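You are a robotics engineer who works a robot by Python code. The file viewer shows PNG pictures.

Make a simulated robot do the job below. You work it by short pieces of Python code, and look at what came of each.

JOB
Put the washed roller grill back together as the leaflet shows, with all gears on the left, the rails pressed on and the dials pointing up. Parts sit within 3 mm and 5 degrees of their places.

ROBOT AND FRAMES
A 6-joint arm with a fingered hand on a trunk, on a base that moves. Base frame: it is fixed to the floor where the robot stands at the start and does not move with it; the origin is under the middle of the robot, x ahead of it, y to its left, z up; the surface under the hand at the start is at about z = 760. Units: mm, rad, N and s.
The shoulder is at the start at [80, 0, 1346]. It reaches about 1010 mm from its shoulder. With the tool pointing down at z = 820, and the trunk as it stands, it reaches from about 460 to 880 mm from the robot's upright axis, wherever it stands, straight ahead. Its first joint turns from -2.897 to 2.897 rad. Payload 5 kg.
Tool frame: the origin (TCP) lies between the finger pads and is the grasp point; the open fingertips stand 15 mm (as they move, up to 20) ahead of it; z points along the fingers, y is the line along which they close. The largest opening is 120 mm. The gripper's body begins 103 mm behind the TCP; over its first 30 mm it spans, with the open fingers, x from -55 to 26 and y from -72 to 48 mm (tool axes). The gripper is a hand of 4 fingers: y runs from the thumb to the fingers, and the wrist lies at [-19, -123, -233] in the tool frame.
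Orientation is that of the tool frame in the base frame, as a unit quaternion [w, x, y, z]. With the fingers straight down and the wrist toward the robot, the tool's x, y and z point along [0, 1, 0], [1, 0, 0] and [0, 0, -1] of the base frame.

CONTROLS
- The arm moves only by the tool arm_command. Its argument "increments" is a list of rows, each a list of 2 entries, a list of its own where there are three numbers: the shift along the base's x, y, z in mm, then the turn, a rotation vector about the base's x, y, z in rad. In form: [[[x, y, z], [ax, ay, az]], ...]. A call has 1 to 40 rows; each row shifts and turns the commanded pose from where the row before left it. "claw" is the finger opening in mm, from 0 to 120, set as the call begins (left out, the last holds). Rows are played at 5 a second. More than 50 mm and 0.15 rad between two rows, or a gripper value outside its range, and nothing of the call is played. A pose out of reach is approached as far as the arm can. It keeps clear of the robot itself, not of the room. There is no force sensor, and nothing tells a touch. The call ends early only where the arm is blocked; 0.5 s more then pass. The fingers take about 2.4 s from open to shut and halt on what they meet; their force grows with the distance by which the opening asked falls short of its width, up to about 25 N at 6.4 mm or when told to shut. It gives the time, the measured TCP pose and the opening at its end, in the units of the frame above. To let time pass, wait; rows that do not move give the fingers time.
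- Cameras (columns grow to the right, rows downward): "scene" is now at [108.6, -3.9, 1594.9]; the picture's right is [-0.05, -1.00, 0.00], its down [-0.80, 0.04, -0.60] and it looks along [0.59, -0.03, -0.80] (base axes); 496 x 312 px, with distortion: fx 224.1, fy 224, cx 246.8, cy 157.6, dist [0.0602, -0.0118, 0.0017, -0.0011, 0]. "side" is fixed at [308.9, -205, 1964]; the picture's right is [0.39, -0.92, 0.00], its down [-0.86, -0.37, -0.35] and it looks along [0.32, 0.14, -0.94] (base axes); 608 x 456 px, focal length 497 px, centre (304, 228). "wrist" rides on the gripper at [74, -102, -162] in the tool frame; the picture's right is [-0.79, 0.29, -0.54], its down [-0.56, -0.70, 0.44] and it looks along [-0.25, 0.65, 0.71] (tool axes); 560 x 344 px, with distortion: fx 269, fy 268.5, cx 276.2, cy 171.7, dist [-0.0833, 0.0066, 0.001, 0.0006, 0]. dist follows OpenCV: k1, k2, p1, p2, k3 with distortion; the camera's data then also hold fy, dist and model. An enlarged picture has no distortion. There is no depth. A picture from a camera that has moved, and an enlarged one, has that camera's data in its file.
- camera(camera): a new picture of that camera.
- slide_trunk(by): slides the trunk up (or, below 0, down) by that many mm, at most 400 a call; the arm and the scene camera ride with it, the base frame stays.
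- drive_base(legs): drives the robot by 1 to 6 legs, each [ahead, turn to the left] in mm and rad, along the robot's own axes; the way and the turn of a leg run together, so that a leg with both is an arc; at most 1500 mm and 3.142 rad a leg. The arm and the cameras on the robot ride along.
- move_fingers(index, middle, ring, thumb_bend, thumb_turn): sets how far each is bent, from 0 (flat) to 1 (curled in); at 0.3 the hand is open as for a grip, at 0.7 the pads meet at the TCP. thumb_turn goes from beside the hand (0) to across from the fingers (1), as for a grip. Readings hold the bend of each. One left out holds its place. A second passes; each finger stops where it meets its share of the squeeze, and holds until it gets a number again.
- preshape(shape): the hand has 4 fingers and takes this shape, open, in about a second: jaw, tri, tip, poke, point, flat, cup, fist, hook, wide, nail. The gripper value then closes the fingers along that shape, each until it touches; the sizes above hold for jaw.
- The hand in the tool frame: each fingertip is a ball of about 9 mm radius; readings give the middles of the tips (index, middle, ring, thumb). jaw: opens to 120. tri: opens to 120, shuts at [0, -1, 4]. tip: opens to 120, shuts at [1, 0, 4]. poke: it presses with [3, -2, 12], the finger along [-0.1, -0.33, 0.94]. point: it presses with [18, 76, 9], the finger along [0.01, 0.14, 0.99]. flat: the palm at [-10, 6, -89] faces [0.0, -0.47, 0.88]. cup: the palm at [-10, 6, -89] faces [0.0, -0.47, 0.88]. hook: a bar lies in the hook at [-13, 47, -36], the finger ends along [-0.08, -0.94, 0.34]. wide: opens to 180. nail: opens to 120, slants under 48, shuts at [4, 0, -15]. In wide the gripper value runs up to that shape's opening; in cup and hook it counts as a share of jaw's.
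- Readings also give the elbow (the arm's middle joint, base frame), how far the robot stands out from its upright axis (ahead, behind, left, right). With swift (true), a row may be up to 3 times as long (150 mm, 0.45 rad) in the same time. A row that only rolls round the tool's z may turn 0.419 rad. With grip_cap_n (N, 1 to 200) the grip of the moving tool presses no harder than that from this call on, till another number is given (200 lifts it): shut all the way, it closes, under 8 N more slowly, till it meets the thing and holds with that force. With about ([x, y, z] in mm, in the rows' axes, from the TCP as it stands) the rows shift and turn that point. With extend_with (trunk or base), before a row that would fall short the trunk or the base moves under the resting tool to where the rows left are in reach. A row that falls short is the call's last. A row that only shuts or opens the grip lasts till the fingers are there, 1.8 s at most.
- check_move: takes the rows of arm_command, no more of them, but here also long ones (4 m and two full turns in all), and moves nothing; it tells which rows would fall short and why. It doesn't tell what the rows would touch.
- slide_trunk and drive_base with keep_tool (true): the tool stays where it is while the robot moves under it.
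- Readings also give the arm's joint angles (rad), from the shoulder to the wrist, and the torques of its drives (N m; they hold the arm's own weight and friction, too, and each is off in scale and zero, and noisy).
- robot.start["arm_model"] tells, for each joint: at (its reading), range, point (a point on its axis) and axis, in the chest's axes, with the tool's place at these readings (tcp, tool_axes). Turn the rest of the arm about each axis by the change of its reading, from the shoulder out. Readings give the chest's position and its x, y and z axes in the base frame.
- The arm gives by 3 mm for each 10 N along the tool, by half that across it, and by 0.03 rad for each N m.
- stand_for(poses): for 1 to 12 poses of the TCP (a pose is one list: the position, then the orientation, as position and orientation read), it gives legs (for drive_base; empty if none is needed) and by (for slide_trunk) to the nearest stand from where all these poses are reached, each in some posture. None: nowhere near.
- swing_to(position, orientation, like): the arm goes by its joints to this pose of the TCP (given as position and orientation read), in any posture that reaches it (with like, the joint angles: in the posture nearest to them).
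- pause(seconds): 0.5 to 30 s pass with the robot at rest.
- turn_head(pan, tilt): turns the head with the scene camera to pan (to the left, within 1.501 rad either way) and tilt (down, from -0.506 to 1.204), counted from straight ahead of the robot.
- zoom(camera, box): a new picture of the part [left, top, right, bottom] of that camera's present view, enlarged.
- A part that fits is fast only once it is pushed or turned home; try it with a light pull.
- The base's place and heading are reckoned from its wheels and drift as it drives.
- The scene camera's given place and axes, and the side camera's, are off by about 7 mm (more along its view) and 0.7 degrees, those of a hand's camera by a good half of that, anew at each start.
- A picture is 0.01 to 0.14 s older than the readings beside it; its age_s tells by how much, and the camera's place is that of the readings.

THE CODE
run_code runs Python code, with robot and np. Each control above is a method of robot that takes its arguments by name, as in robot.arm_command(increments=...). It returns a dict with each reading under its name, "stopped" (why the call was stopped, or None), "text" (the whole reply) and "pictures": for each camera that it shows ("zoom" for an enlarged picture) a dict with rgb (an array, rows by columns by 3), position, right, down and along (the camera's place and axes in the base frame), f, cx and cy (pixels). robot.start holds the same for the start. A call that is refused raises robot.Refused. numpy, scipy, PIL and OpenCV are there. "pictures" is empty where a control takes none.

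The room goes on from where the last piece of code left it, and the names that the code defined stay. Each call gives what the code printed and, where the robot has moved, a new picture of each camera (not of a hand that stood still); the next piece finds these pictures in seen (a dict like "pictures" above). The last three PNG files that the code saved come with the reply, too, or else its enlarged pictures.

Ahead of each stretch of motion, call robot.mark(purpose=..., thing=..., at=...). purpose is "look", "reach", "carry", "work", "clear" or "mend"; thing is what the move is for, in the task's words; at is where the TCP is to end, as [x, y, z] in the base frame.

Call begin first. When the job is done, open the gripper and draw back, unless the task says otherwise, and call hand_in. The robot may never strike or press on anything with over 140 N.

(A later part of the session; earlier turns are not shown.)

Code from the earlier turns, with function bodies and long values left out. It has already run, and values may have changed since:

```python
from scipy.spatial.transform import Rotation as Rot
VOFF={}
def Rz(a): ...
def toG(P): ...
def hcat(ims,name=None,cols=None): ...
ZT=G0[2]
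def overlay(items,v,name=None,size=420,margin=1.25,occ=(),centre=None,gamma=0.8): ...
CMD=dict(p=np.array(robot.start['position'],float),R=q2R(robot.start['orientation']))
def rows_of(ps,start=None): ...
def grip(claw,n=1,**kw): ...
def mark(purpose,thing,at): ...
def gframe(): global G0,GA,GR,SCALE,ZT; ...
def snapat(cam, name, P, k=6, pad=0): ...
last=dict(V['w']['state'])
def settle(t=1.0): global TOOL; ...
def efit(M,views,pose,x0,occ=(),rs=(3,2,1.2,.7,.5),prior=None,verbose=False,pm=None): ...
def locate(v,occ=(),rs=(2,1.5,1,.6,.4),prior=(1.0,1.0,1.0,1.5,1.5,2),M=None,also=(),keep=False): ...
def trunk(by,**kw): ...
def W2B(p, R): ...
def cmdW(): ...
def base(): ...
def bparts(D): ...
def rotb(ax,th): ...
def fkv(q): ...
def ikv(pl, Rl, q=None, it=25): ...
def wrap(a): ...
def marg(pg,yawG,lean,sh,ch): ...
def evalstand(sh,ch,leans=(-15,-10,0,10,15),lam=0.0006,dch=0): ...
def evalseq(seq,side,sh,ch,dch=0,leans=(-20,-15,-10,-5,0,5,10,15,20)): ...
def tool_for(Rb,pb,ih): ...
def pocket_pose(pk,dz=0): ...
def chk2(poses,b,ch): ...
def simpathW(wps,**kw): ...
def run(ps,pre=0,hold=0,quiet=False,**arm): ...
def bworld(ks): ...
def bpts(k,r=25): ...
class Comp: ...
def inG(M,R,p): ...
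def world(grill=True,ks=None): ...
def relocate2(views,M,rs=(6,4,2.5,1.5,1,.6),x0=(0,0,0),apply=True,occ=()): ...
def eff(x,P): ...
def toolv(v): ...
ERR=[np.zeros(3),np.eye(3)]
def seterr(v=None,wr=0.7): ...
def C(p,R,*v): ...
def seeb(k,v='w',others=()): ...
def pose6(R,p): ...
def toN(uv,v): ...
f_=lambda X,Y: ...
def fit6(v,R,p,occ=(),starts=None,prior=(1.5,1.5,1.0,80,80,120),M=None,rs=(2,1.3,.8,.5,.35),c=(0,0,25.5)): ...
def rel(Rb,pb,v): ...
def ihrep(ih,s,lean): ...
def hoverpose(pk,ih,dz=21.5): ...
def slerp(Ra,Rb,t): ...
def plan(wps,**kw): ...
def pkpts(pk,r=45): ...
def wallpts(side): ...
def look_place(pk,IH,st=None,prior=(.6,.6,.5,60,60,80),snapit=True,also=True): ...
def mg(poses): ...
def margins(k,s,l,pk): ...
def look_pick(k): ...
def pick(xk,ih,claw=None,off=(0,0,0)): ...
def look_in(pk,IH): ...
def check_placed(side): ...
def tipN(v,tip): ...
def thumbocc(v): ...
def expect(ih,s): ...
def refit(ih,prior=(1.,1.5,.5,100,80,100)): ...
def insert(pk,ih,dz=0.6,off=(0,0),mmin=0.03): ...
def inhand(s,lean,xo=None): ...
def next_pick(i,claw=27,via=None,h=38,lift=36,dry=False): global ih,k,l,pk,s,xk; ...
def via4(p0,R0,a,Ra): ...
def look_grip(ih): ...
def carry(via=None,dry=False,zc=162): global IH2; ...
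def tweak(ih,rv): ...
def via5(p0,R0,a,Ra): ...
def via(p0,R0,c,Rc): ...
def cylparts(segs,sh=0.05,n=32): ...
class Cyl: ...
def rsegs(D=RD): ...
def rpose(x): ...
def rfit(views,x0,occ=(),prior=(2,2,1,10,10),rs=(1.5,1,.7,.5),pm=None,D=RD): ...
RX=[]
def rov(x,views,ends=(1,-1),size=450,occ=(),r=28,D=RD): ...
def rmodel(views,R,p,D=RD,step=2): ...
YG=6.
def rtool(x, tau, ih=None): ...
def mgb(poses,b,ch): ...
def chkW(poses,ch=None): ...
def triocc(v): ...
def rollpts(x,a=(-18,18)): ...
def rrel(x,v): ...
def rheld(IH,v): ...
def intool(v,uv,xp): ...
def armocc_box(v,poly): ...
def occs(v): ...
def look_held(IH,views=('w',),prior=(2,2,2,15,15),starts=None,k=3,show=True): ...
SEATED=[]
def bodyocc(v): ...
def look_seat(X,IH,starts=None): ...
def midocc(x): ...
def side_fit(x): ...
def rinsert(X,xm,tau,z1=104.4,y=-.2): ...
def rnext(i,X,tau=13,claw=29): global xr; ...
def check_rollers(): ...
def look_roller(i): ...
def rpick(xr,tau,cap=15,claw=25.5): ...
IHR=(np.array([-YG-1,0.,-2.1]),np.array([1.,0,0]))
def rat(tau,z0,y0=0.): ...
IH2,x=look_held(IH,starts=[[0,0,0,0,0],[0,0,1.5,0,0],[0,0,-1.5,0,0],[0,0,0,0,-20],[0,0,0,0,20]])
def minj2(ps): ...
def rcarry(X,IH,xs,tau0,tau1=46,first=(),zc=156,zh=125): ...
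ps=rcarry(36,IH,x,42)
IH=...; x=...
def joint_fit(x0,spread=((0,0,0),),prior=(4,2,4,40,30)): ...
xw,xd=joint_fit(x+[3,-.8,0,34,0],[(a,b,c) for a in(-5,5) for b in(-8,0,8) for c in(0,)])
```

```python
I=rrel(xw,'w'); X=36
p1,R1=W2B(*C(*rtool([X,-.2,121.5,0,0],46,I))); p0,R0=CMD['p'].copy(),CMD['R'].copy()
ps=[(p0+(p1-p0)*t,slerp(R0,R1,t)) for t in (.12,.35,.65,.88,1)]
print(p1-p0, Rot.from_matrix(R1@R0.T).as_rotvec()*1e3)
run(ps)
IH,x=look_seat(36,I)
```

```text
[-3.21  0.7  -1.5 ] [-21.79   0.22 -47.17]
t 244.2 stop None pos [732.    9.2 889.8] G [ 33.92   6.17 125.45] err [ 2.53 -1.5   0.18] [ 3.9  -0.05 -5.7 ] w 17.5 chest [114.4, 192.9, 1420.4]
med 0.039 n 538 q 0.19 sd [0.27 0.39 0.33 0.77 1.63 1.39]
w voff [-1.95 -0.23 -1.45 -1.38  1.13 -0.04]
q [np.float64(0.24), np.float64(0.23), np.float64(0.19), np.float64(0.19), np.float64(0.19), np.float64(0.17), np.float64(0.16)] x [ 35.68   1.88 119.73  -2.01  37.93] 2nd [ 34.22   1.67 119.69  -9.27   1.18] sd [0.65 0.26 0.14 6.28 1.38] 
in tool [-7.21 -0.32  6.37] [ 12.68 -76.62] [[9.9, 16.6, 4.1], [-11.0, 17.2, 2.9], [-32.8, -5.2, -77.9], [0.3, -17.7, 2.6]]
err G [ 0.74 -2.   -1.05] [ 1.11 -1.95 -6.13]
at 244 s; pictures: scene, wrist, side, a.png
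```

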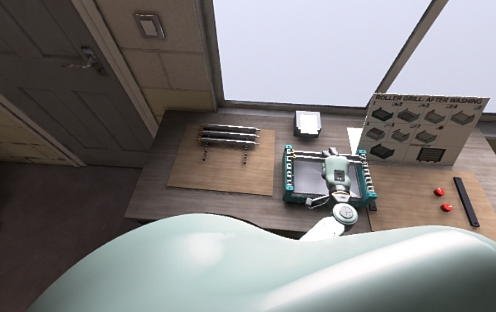

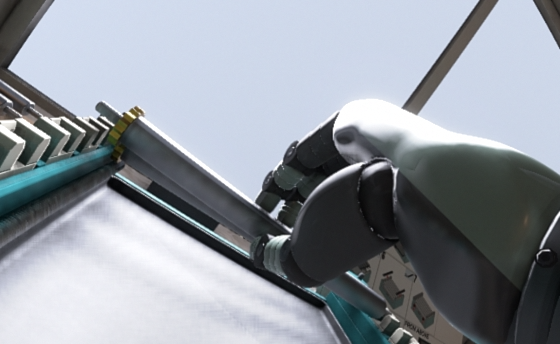

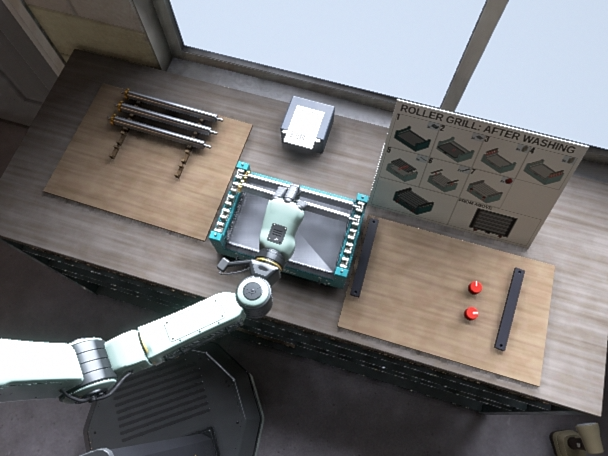

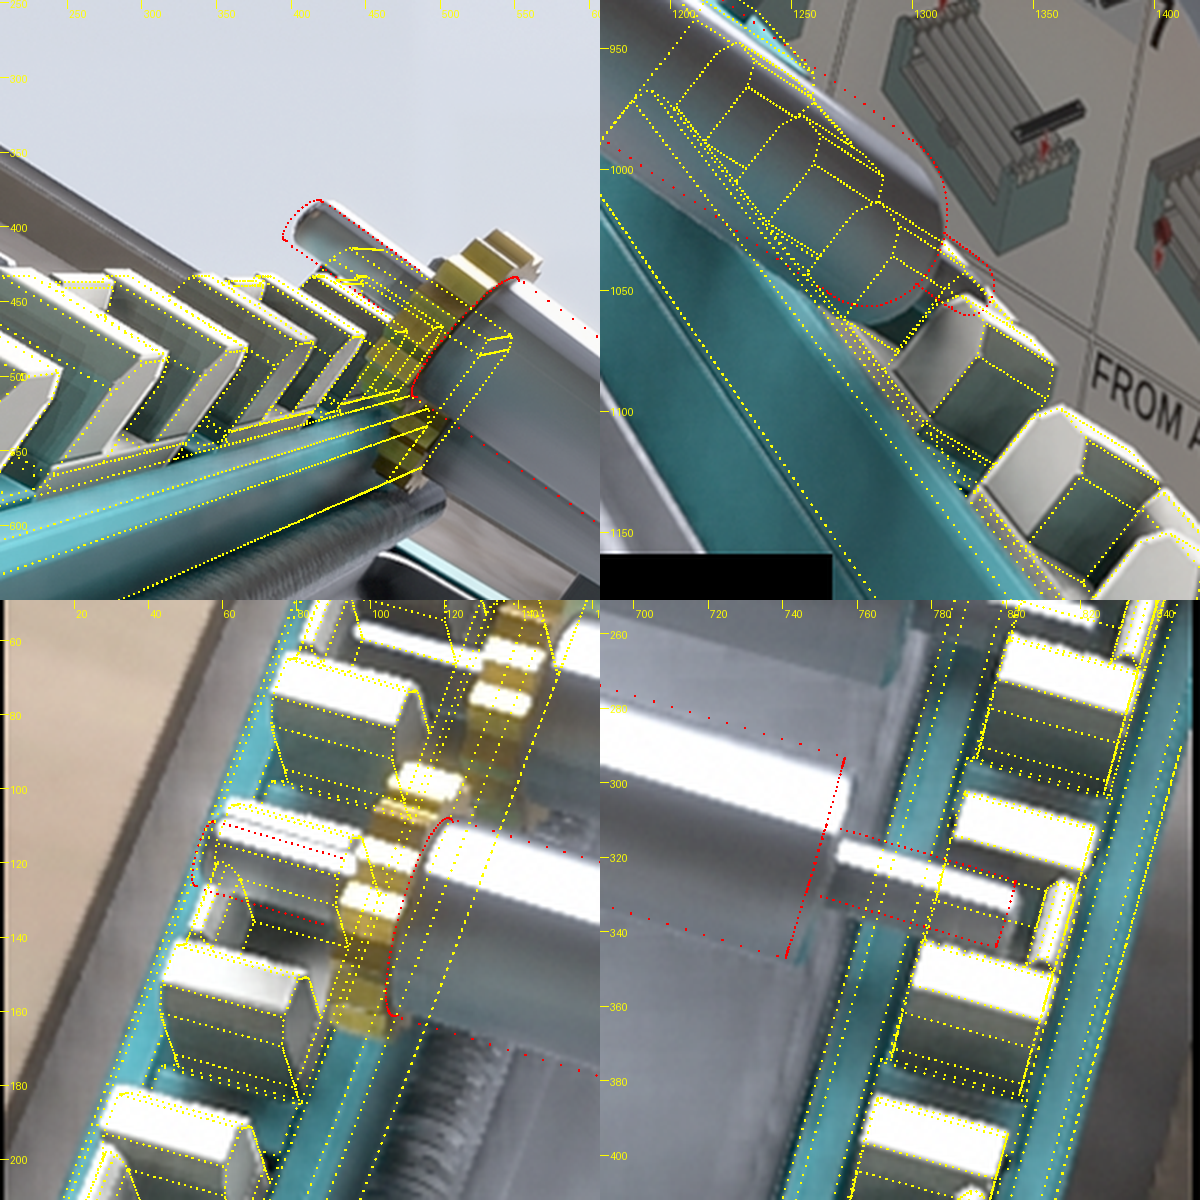

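```python
x0=np.array([35.5,0,119,0,35.])
xw,xd=joint_fit(x0,spread=[(a,b,c) for a in(-15,0,15) for b in(-20,0,20,40) for c in(-1.5,1.5)])
```

```text
[(np.float64(0.32), array([ 35.66,   0.93, 118.92,  -3.87,  47.77])), (np.float64(0.31), array([ 34.23,   0.91, 119.3 , -13.74,  44.84])), (np.float64(0.31), array([ 35.7 ,   0.92, 118.92,  -3.54,  47.74]))]
wrist [ 35.26   1.29 119.03  -4.92  47.56] 0.42 [-7.8  -1.11  6.6 ] [ 21.63 -81.2 ]
side [ 35.71   0.88 119.02  -3.49  47.54] 0.25
at 244 s; pictures: a.png
```

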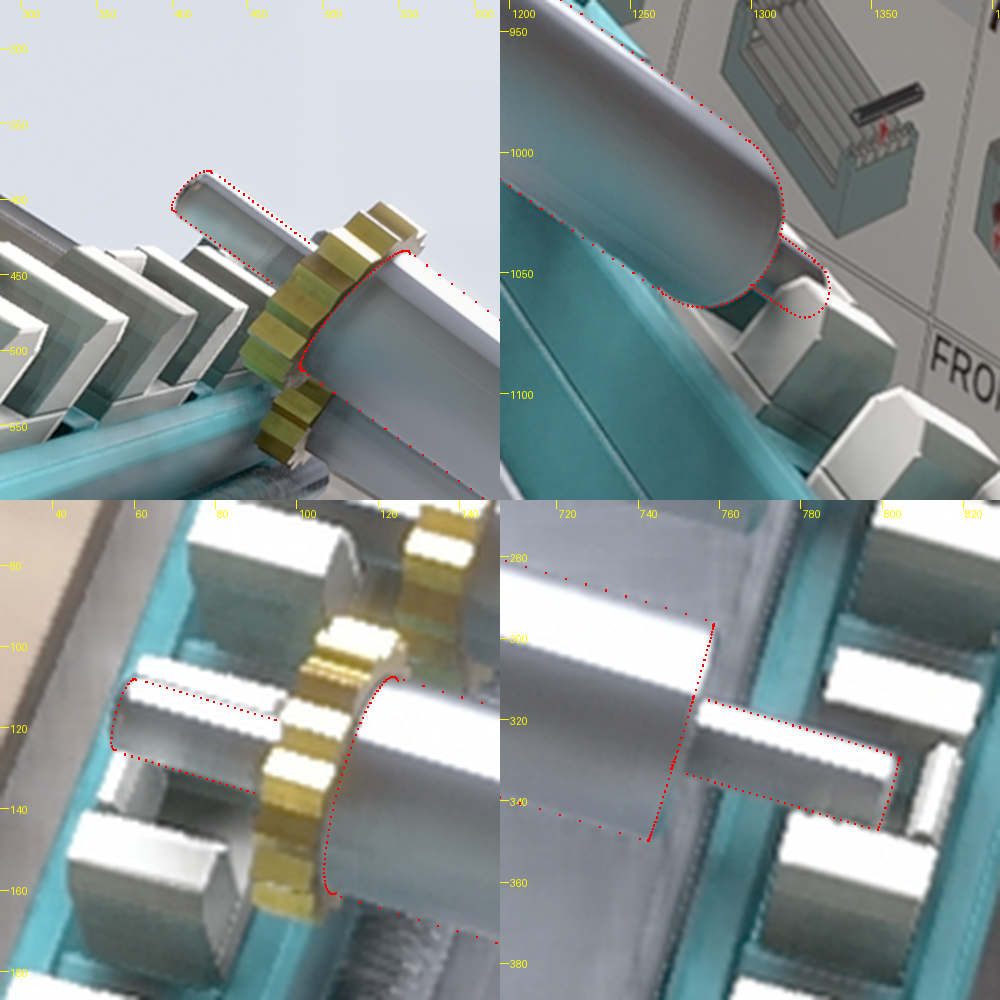

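```python
I=rrel(xw,'w')
ps=[W2B(*C(*rtool([36,y,z,0,p],46,I))) for y,z,p in((.5,118.2,40),(-.1,116.5,26),(-.2,114,12),(-.2,111,3),(-.2,108,0),(-.2,105.8,0),(-.2,104.6,0))]
print(ps[0][0]-CMD['p'],Rot.from_matrix(ps[0][1]@CMD['R'].T).as_rotvec()*1e3)
run(ps)
IH,x=look_seat(36,I)
xw,xd=joint_fit(np.array([36,0,104,0,0.]),spread=[(a,b,0) for a in(-8,8) for b in(-15,0,15,30)])
```

```text
[ 0.77 -0.7  -0.89] [-7.05 -2.    3.07]
t 245.9 stop None pos [733.2   6.6 874.4] G [ 34.83   3.45 110.05] err [ 2.9 -2.9 -0.4] [-2.29 -4.42 -9.63] w 17.5 chest [114.4, 192.9, 1420.4]
med 0.048 n 446 q 0.14 sd [0.28 0.4  0.27 0.57 1.33 1.5 ]
w voff [-2.05 -0.45 -0.97 -0.18  0.94 -1.91]
q [np.float64(0.6), np.float64(0.59), np.float64(0.53), np.float64(0.5), np.float64(0.48), np.float64(0.25), np.float64(0.2)] x [ 35.41  -0.87 105.62  -7.3    1.8 ] 2nd [ 35.41  -0.87 105.62  -7.29   1.81] sd [0.51 0.21 0.12 5.26 1.28] 
in tool [-7.95 -1.77  5.65] [ 27.44 -82.46] [[9.9, 16.6, 4.1], [-10.4, 16.4, 2.9], [-32.8, -5.2, -77.9], [0.3, -17.7, 2.6]]
err G [ 1.33 -2.55 -0.25] [-2.5  -2.07 -8.47]
[(np.float64(0.33), array([ 36.18,  -1.02, 105.47,   3.77,   3.98])), (np.float64(0.32), array([ 36.21,  -1.04, 105.46,   3.51,   3.98])), (np.float64(0.31), array([ 36.56,  -0.76, 105.37,  -1.01,   3.17]))]
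wrist [ 36.15  -0.88 105.45   2.79   4.06] 0.55 [-7.91 -1.38  6.3 ] [ 22.06 -91.27]
side [ 36.28  -1.08 105.46   3.96   4.06] 0.23
at 246 s; pictures: scene, wrist, side, a.png
```

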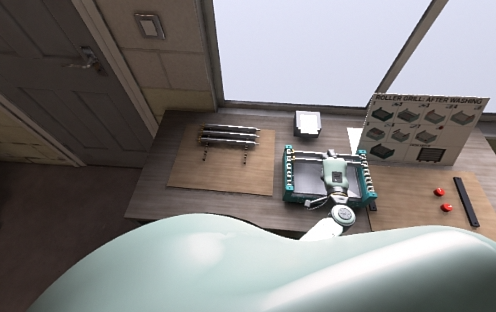

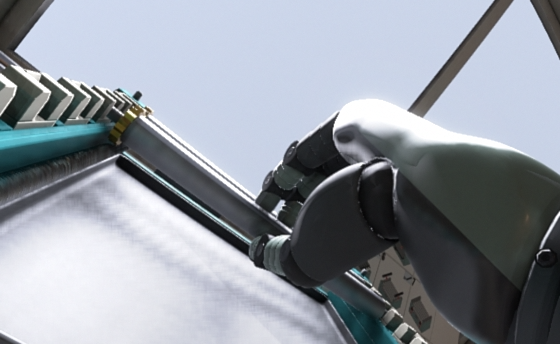

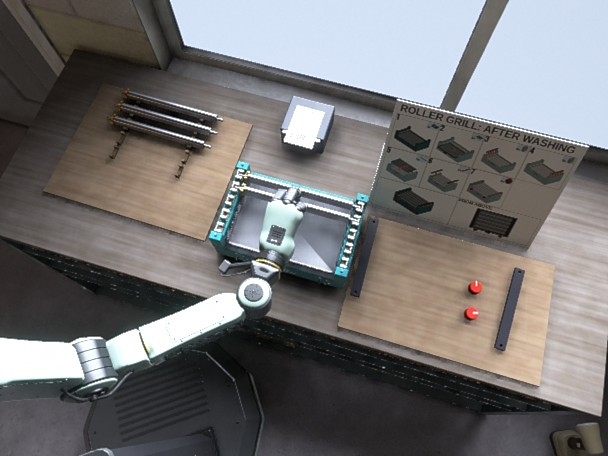

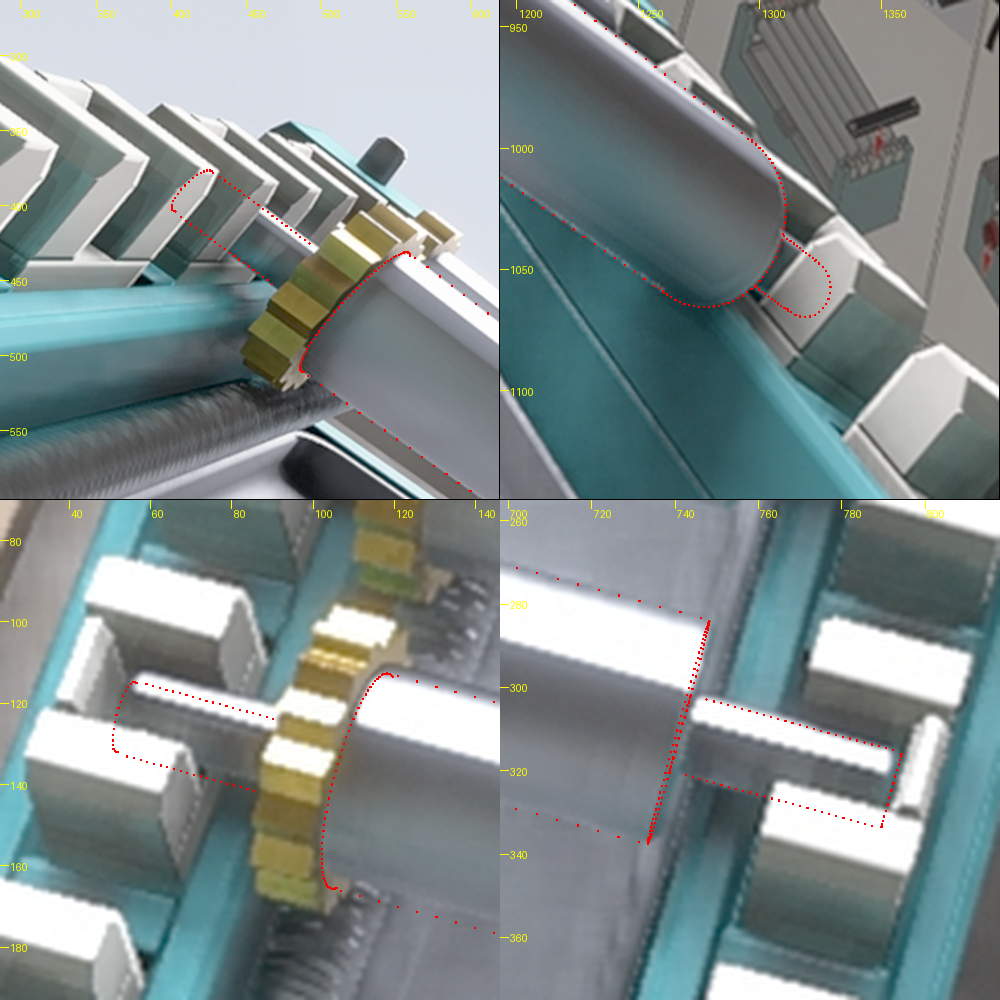

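```python
print(IHR,YG,RX)
IHD=(np.array([-YG,-1.3,-2.5]),np.array([1.,0,0]))
for tau in(4,0,-4,-8):
    a,Ra=rtool(RX[4],tau,IHD); 
    ps=[W2B(a-Ra[:,2]*38,Ra),W2B(a,Ra)]
    print(tau,toG(a).round(1),robot.check_move(increments=rows_of(ps))['text'][:400])
```

```text
(array([-7. ,  0. , -2.1]), array([1., 0., 0.])) 6.0 [array([ 94.4, 411.4,  32.8, -33.5,   0.3]), array([124.03, 431.13,  24.01, -19.2 ,   0.36]), array([168.06, 430.21,  24.07, -19.2 ,  -0.02]), array([212.1 , 429.35,  24.15, -19.69,   0.22]), array([256.12, 428.55,  24.08, -19.19,   0.43])]
4 [257.7 434.5  21.7] every row is in reach
fingertips at the last pose, as now bent (base frame): [[931.0, 466.0, 783.0], [931.0, 444.0, 785.0], [906.0, 420.0, 864.0], [897.0, 452.0, 782.0]]
0 [257.5 434.5  21.6] would fall short: row 2 (row 2: the arm is stretched; short by 15.0 mm and 0.0 rad; the last pose is in reach with the trunk moved by -150.0 mm; with extend_with the robot looks for a place from which the rows are in reach)
fingertips at the last pose, as now bent (base frame): [[930.0, 466.0, 781.0], [931.0, 444.0, 784.0], [912.0, 421.0, 865.0], [896.0, 452.0, 783.0]]
-4 [257.4 434.5  21.5] would fall short: row 2 (row 2: the arm is stretched; short by 36.0 mm and 0.0 rad; the last pose is in reach with the trunk moved by -50.0 mm; with extend_with the robot looks for a place from which the rows are in reach)
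fingertips at the last pose, as now bent (base frame): [[930.0, 466.0, 780.0], [931.0, 444.0, 782.0], [917.0, 421.0, 865.0], [896.0, 452.0, 785.0]]
-8 [257.2 434.5  21.4] would fall short: row 1, 2 (row 1: the arm is stretched; short by 17.0 mm and 0.035 rad; the last pose is in reach with the trunk moved by -100.0 mm; with extend_with the robot looks for a place from which the rows are in reach)
fingertips at the last pose, as now bent (base frame): [[929.0, 466.0, 779.0], [930.0, 444.0, 781.0], [922.0, 422.0, 865.0], [895.0, 452.0, 786.0]]
at 246 s; pictures: scene, wrist, side
```

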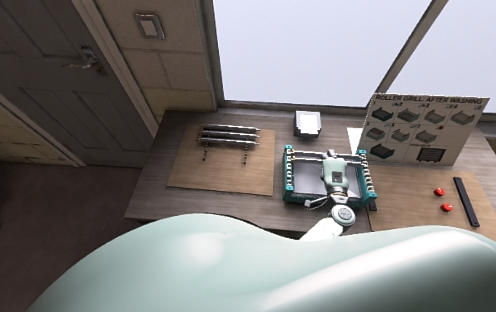

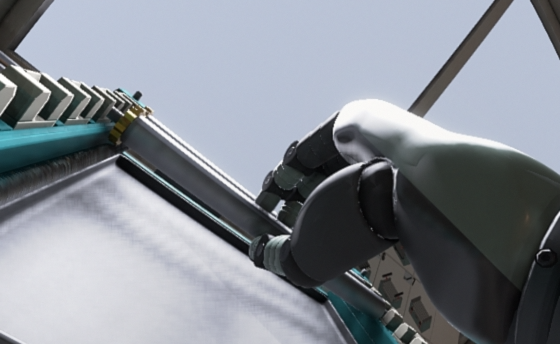

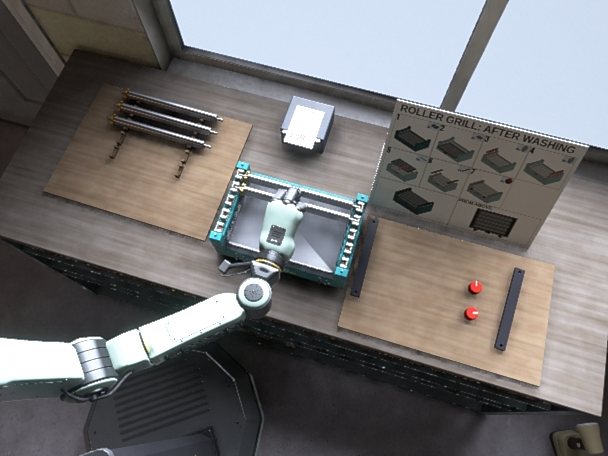

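```python
b=base()
for ch in(1420,1380,1350,1320,1290):
    print('chest',ch)
    for i,tau in((4,-4),(4,0),(3,-4),(2,0)):
        a,Ra=rtool(RX[i],tau,IHD); P=[(a-Ra[:,2]*38,Ra),(a,Ra)]; m,q=mgb(P,b,ch); print('  pick',i,tau,m,q[-1].round(2),chkW(P,ch)[:150])
    for X in(0,-36,-72):
        P=[rtool([X,0,z,0,0],46,IHD) for z in(150,103)]; m,q=mgb(P,b,ch); print('  place',X,m,q[0].round(2),chkW(P,ch)[:150])
```

```text
chest 1420
  pick 4 -4 [-0.06 -1.  ] [ 0.45  0.94  0.    0.2  -0.17 -0.58  0.31] would fall short: row 2 (row 2: the arm is stretched; short by 38.0 mm and 0.0 rad; the last pose is in reach with the trunk moved by -50.0 mm; with e
  pick 4 0 [ 0.23 -1.  ] [ 0.44  0.78  0.    0.52 -0.16 -0.67  0.29] would fall short: row 2 (row 2: the arm is stretched; short by 15.0 mm and 0.0 rad; the last pose is in reach with the trunk moved by -150.0 mm; with 
  pick 3 -4 [0.5  0.33] [ 0.43  0.69  0.    0.68 -0.16 -0.81  0.28] every row is in reach
  pick 2 0 [0.66 0.67] [ 0.41  0.47  0.    1.05 -0.18 -0.9   0.3 ] every row is in reach
  place 0 [0.25 0.27] [ 1.53  0.05  0.    1.55  1.39 -0.92 -1.44] every row is in reach
  place -36 [0.2  0.22] [ 1.6   0.    0.    1.61  1.4  -0.99 -1.45] every row is in reach
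  place -72 [0.15 0.17] [ 1.69 -0.05  0.    1.66  1.41 -1.07 -1.46] every row is in reach
chest 1380
  pick 4 -4 [0.31 0.06] [ 0.45  0.89  0.    0.41 -0.16 -0.74  0.28] every row is in reach
  pick 4 0 [0.45 0.25] [ 0.44  0.79  0.    0.6  -0.17 -0.76  0.29] every row is in reach
  pick 3 -4 [0.65 0.53] [ 0.43  0.65  0.    0.88 -0.14 -0.97  0.25] every row is in reach
  pick 2 0 [0.66 0.66] [ 0.41  0.46  0.    1.19 -0.16 -1.02  0.27] every row is in reach
  place 0 [0.25 0.25] [ 1.53  0.05  0.    1.67  1.31 -0.94 -1.3 ] every row is in reach
  place -36 [0.2 0.2] [ 1.6  -0.    0.    1.73  1.33 -1.02 -1.31] every row is in reach
  place -72 [0.15 0.16] [ 1.69 -0.05  0.    1.78  1.35 -1.1  -1.33] every row is in reach
chest 1350
  pick 4 -4 [0.44 0.29] [ 0.45  0.82  0.    0.64 -0.13 -0.9   0.25] every row is in reach
  pick 4 0 [0.56 0.41] [ 0.44  0.75  0.    0.76 -0.16 -0.88  0.26] every row is in reach
  pick 3 -4 [0.74 0.64] [ 0.43  0.64  0.    0.99 -0.13 -1.06  0.24] every row is in reach
  pick 2 0 [0.67 0.66] [ 0.41  0.46  0.    1.28 -0.15 -1.11  0.26] every row is in reach
  place 0 [0.26 0.25] [ 1.53  0.06  0.    1.75  1.25 -0.97 -1.19] every row is in reach
  place -36 [0.21 0.2 ] [ 1.6   0.01  0.    1.81  1.28 -1.04 -1.21] every row is in reach
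  place -72 [0.16 0.15] [ 1.69 -0.04  0.    1.86  1.31 -1.12 -1.23] every row is in reach
chest 1320
  pick 4 -4 [0.54 0.43] [ 0.45  0.8   0.    0.78 -0.12 -1.01  0.23] every row is in reach
  pick 4 0 [0.64 0.53] [ 0.44  0.73  0.    0.88 -0.14 -0.98  0.24] every row is in reach
  pick 3 -4 [0.76 0.73] [ 0.43  0.64  0.    1.08 -0.12 -1.15  0.23] every row is in reach
  pick 2 0 [0.68 0.67] [ 0.41  0.47  0.    1.35 -0.15 -1.19  0.24] every row is in reach
  place 0 [0.27 0.25] [ 1.53  0.07  0.    1.82  1.19 -1.   -1.1 ] every row is in reach
  place -36 [0.22 0.2 ] [ 1.6   0.02  0.    1.88  1.23 -1.07 -1.12] every row is in reach
  place -72 [0.17 0.15] [ 1.69 -0.03  0.    1.93  1.27 -1.14 -1.14] every row is in reach
chest 1290
  pick 4 -4 [0.61 0.53] [ 0.45  0.79  0.    0.88 -0.12 -1.11  0.22] every row is in reach
  pick 4 0 [0.72 0.62] [ 0.44  0.73  0.    0.97 -0.14 -1.07  0.23] every row is in reach
  pick 3 -4 [0.68 0.77] [ 0.43  0.64  0.    1.15 -0.12 -1.23  0.22] every row is in reach
  pick 2 0 [0.64 0.68] [ 0.41  0.48  0.    1.42 -0.15 -1.27  0.23] every row is in reach
  place 0 [0.29 0.26] [ 1.53  0.09  0.    1.89  1.14 -1.03 -1.  ] every row is in reach
  place -36 [0.24 0.21] [ 1.6   0.04  0.    1.95  1.18 -1.1  -1.02] every row is in reach
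  place -72 [0.19 0.16] [ 1.69 -0.01  0.    2.    1.23 -1.17 -1.05] every row is in reach
at 246 s; pictures: scene, wrist, side
```

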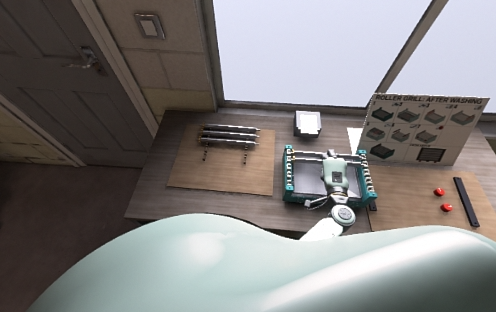

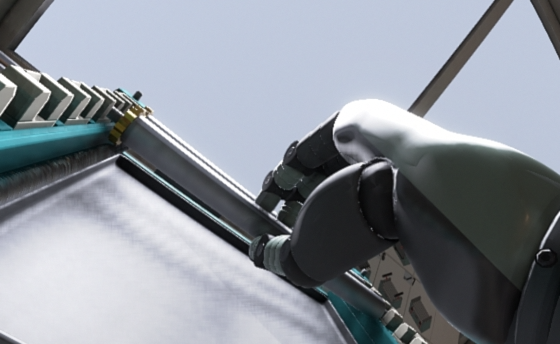

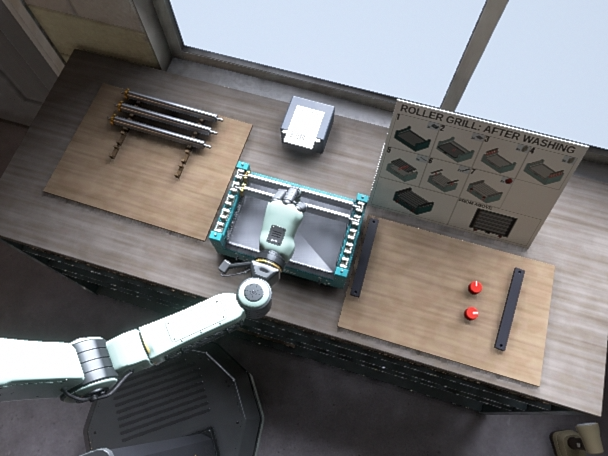

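```python
p0,R0=CMD['p'].copy(),CMD['R'].copy(); run([(p0+[0,0,-1.7]+GR@[0,.5,0],R0)],quiet=True)
SEATED.append(np.array([36,.3,103.4,0,0]))
tau=-4; ERR[0]=GR@np.array([1.,-2.3,.8]); ERR[1]=np.eye(3)
a,Ra=rtool(RX[4],tau,IHD); p0,R0=cmdW(); h=a-Ra[:,2]*38+[0,0,80]
b_=p0-R0[:,2]*34; g0,g1=toG(b_),toG(h); t=(205-g0[1])/(g1[1]-g0[1]); m=b_+(h-b_)*t; m[2]=ZT+158; m0=b_+(h-b_)*t*.45; m0[2]=ZT+154
ps=plan([(b_,R0,16),(m0,slerp(R0,Ra,t*.5)),(m,slerp(R0,Ra,t*1.1)),C(h,Ra,45)]); print(np.array([toG(p) for p,R in ps]).round(0).astype(int).tolist())
t=robot.check_move(increments=rows_of(ps))['text'].split('\n')[0]; print(t)
if t.startswith('every'):
    mark('clear','roller',b_); run(ps[:3],pre=3,claw=29,quiet=True) if False else None
    mark('reach','roller',a); run(ps,pre=3,claw=29); trunk(-80); settle(.8); print(last['fingertips'])
    check_rollers()
```

```text
14 rows, least margin 0.79 at 5
[[27, 8, 114], [15, 10, 126], [26, 40, 140], [49, 77, 149], [71, 115, 154], [94, 152, 156], [117, 190, 157], [139, 228, 156], [162, 266, 153], [184, 304, 149], [207, 342, 146], [229, 380, 143], [252, 418, 140], [261, 433, 139]]
every row is in reach
t 251.2 stop None pos [915.2 457.1 901.9] G [263.31 432.26 137.55] err [ 2.64 -0.16 -1.06] [-7.75  2.05 -7.18] w 28.5 chest [114.4, 193.0, 1420.4]
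t 252.7 stop None pos [914.7 456.1 822. ] G [262.71 431.31  57.65] err [ 2.14 -1.16 -0.96] [-7.57 -0.82 -5.82] w 28.5 chest [114.0, 192.7, 1341.8]
[[10.9, 24.1, 5.1], [-11.4, 22.7, 4.0], [-32.7, -8.1, -64.5], [0.7, -24.0, 2.9]]
med 0.071 n 1683 q 0.19 sd [0.69 0.7  0.64 0.83 0.88 0.75]
s voff [ 0.08 -0.18 -0.44  0.45  0.33 -0.93]
seated [ 36.19  -0.14 103.8    2.29   4.01] 0.17
at 253 s; pictures: scene, wrist, side, b.png
```

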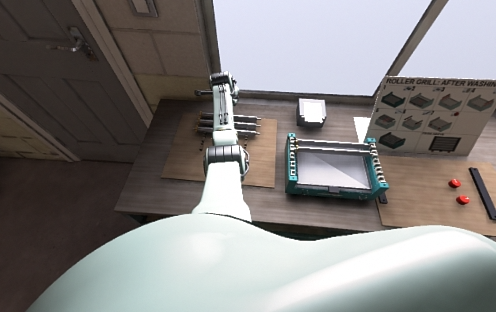

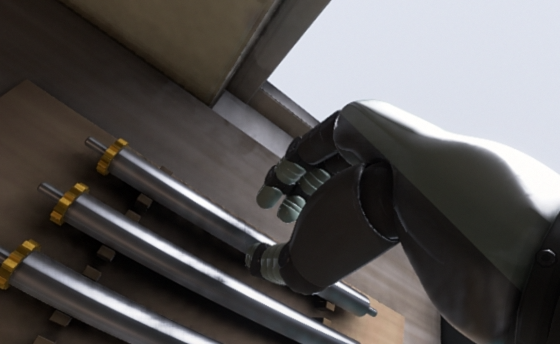

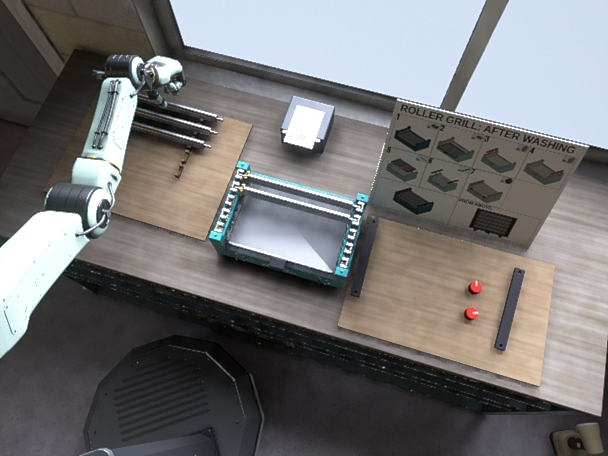

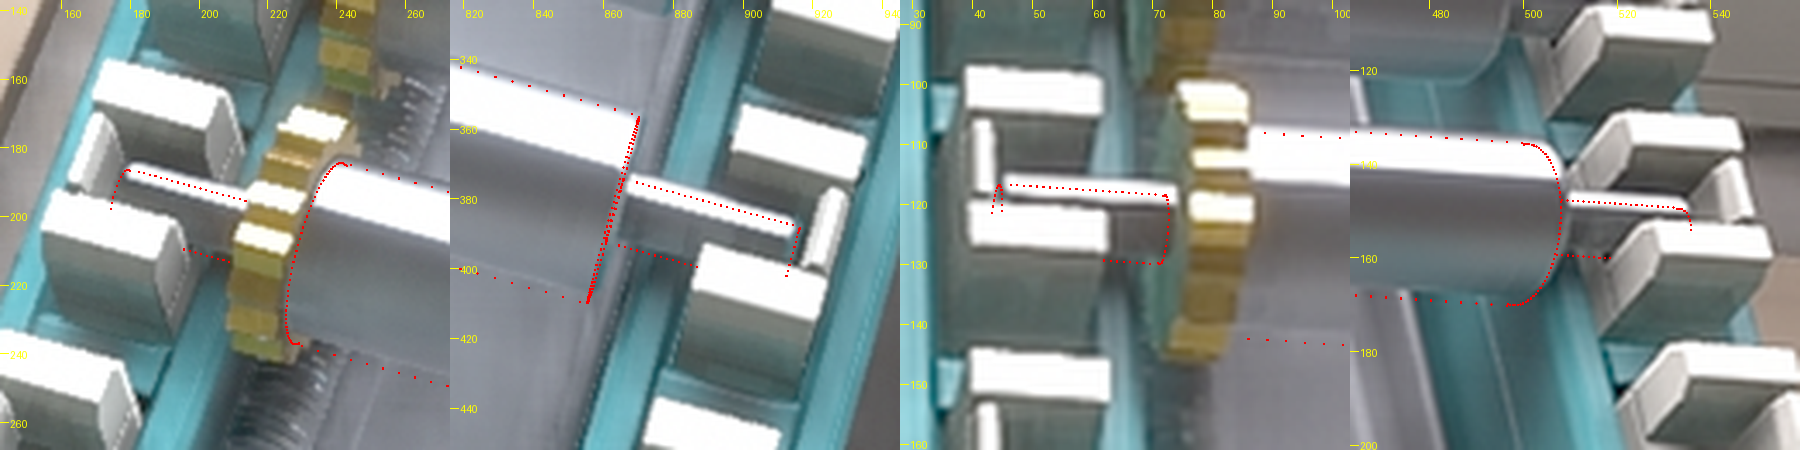

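```python
def look_roller2(i,js):
    P=np.concatenate([rollpts(RX[j]) for j in js]); snapat('wrist','w',P,3,5); VOFF['w']=np.zeros(6)
    Mc=Comp([inG(rmodel(['w'],*rpose(RX[j]),step=3),*rpose(RX[j])) for j in js])
    locate('w',occ=[triocc],M=Mc,rs=(4,3,2,1.3,.8,.5),prior=(1.5,1.5,1.2,2.5,2.5,3))
    x,M=rfit(['w'],RX[i],[triocc],prior=(1,1,.3,3,2),rs=(1,.7,.5)); print('own shift',x-RX[i],round(efit.q,2)); seterr('w')
    print('roller in tool',rrel(x,'w')[0],rrel(x,'w')[1]*1e3)
    overlay([(Mc,GR,G0)],'w','a.png',size=1300,margin=1,gamma=.6,occ=[triocc('w')]); return x
xr=look_roller2(4,[2,3,4])
```

```text
med 0.05 n 203 q 0.24 sd [0.46 0.44 0.34 1.64 2.25 0.62]
w voff [-0.62 -0.79 -0.68 -0.74  0.34 -3.03]
own shift [ 0.08 -0.02 -0.07 -0.36  0.1 ] 0.3
err G [ 2.13 -2.13 -0.27] [-8.94 -1.35 -6.66]
roller in tool [-5.94 -2.43 34.63] [999.94  -6.91  -8.56]
at 253 s; pictures: a.png
```

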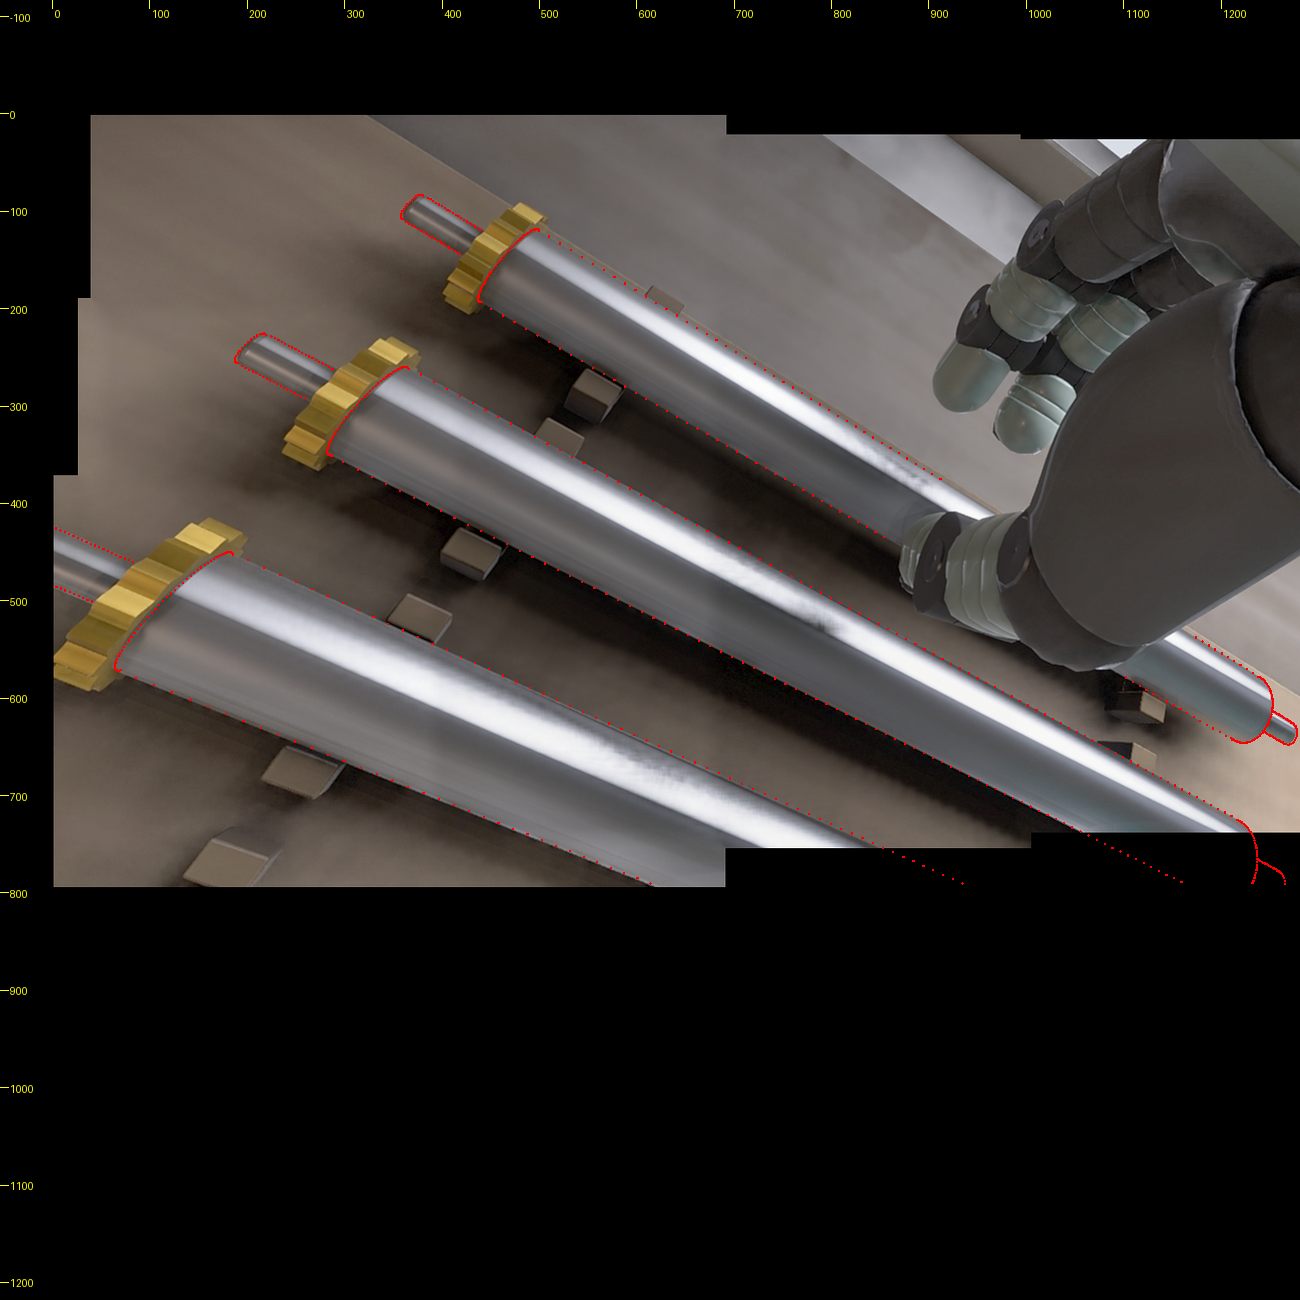

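```python
IHD=(np.array([-6.3,-1.3,-2.6]),np.array([1.,0,0]))
def rdown(xr,tau,ih,claw=25.5):
    a,Ra=rtool(xr,tau,ih); p0,R0=cmdW(); h=-(p0+ERR[0]-a)@Ra[:,2]
    ps=[W2B(*C(a-z*Ra[:,2],Ra)) for z in(h-7,h*.55,h*.3,h*.12,h*.03,0)]
    run(ps,claw=claw); print(last['fingertips'])
rdown(xr,-4,IHD); settle(.6); xr=look_roller2(4,[2,3,4])
```

```text
t 254.3 stop None pos [911.7 456.3 784.7] G [259.75 431.83  20.35] err [ 2.84 -0.75 -1.24] [-3.51 -3.36 -0.54] w 26.0 chest [114.2, 192.8, 1341.8]
[[11.1, 22.0, 4.7], [-11.5, 22.4, 3.8], [-32.7, -8.1, -64.5], [-0.3, -21.8, 3.9]]
med 0.039 n 133 q 0.16 sd [0.4  0.42 0.35 1.57 2.32 0.8 ]
w voff [ 0.58 -1.17 -0.08  0.69 -0.12 -3.61]
own shift [ 0.26  0.16  0.12 -2.16  0.09] 0.35
err G [ 2.91 -3.07 -0.32] [-5.9  -2.9  -4.51]
roller in tool [-5.19 -1.93 -2.81] [1000.      1.99    0.27]
at 254 s; pictures: scene, wrist, side, a.png
```

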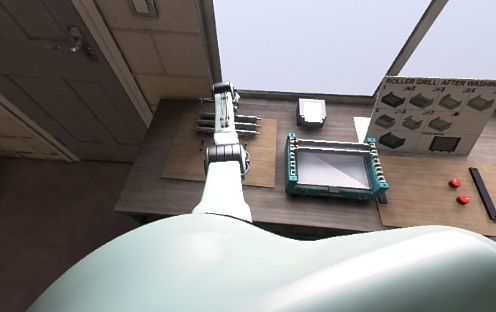

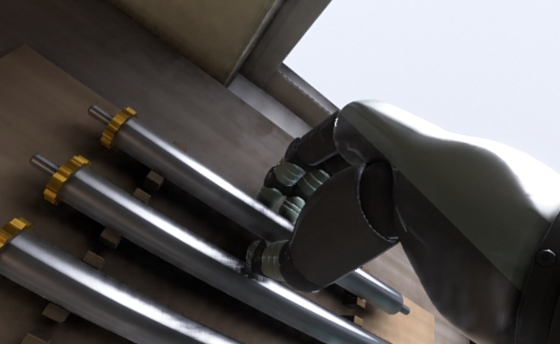

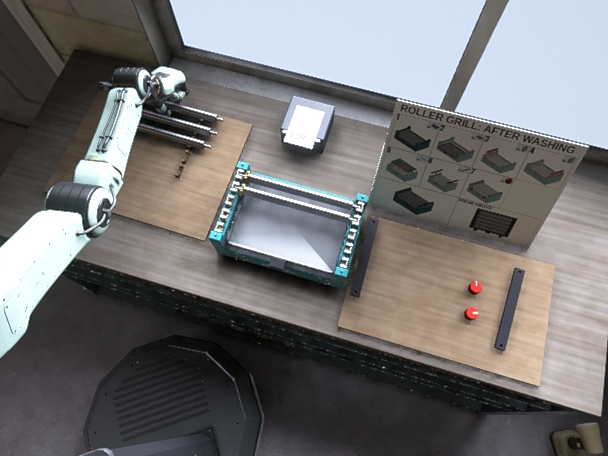

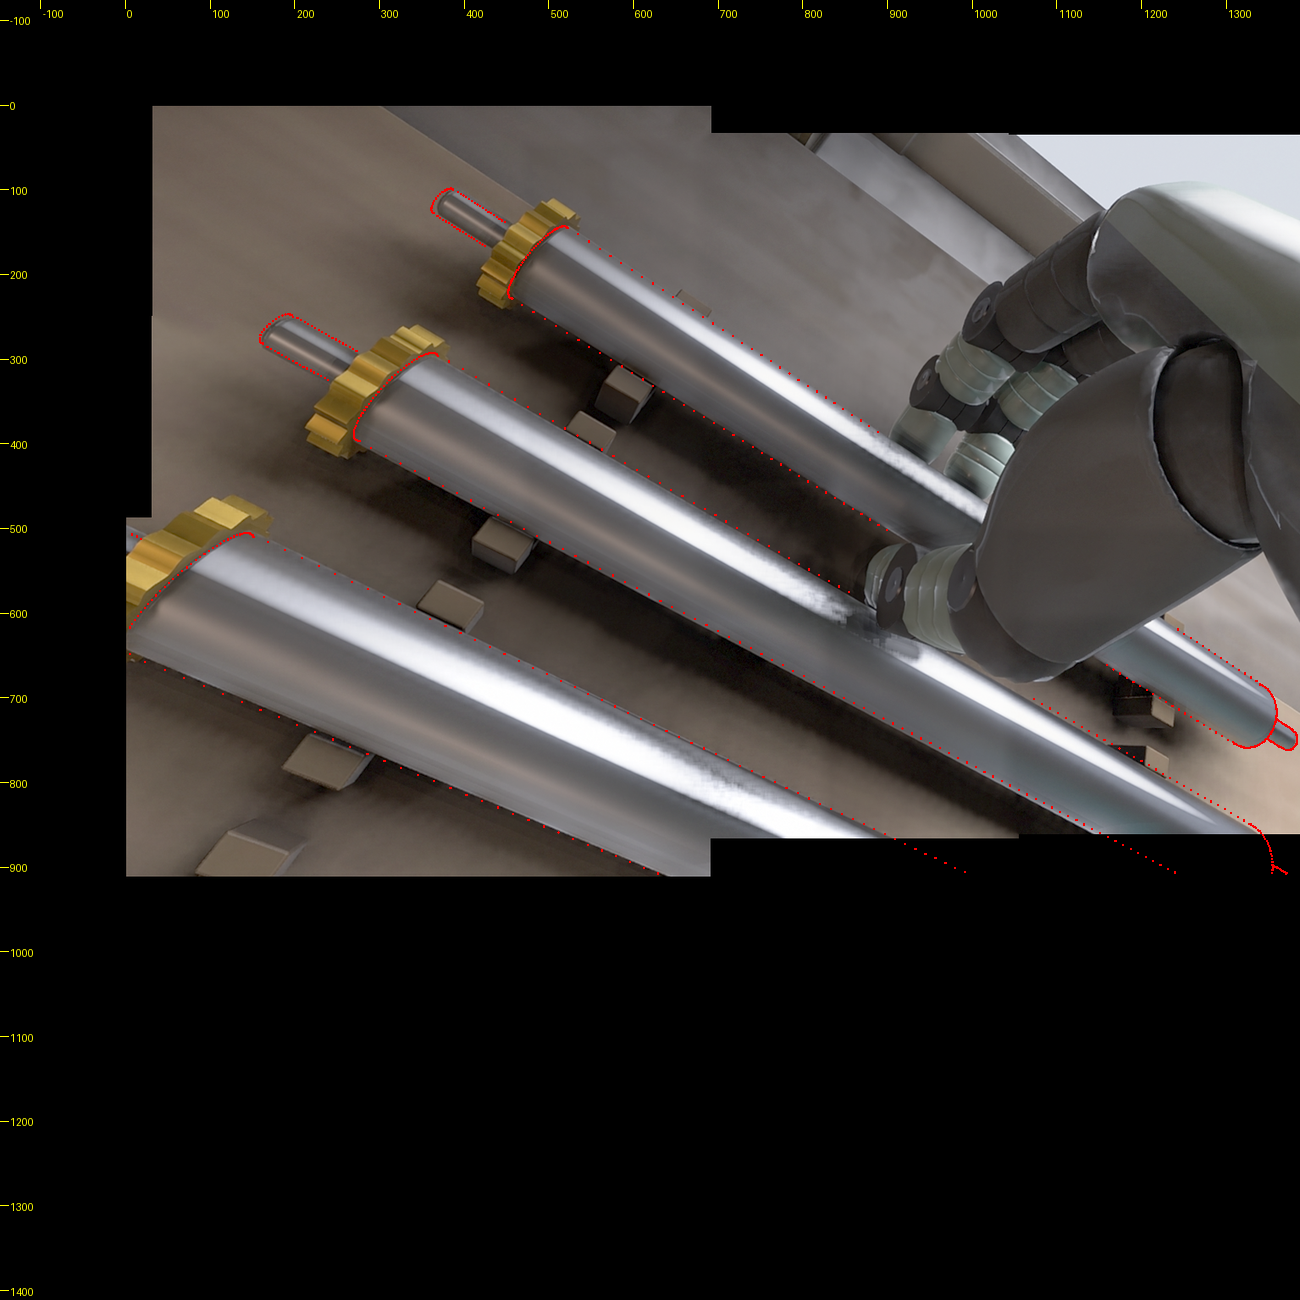

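```python
grip(0,4,grip_cap_n=16)
mark('carry','roller',rtool([0,0,103.5,0,0],46,IHD)[0])
p0,R0=CMD['p'].copy(),CMD['R'].copy()
run([(p0+[0,0,z],R0) for z in(2,6,12,19,24,26)])
IH,xh=look_held(rrel(xr,'w'))
```

```text
t 256.0 stop None pos [911.  454.  784.7] G [258.81 429.62  20.35] err [ 2.14 -3.05 -1.24] [-3.61 -3.35 -3.36] w 15.5 chest [114.2, 192.7, 1341.8]
[[10.7, 14.4, 3.9], [-10.7, 15.2, 4.6], [-33.8, -7.2, -73.3], [0.4, -17.1, 3.2]] [0.67, 0.66, 1.0, 0.65, 1.0]
t 257.7 stop None pos [911.6 456.4 811.5] G [259.66 431.94  47.15] err [ 2.74 -0.65 -0.44] [-3.51 -3.36 -0.54] w 15.3 chest [114.4, 192.0, 1341.0]
q [np.float64(0.41), np.float64(0.4), np.float64(0.39), np.float64(0.39), np.float64(0.38), np.float64(0.38), np.float64(0.36)] x [258.22 432.44  48.45 -17.52  -1.26] in tool [-3.89  0.15 -2.82] [4.29 2.98] [[11.9, 14.6, 4.5], [-10.7, 15.2, 4.6], [-33.3, -4.0, -77.3], [0.4, -17.1, 3.2]]
at 258 s; pictures: scene, wrist, side, a.png
```

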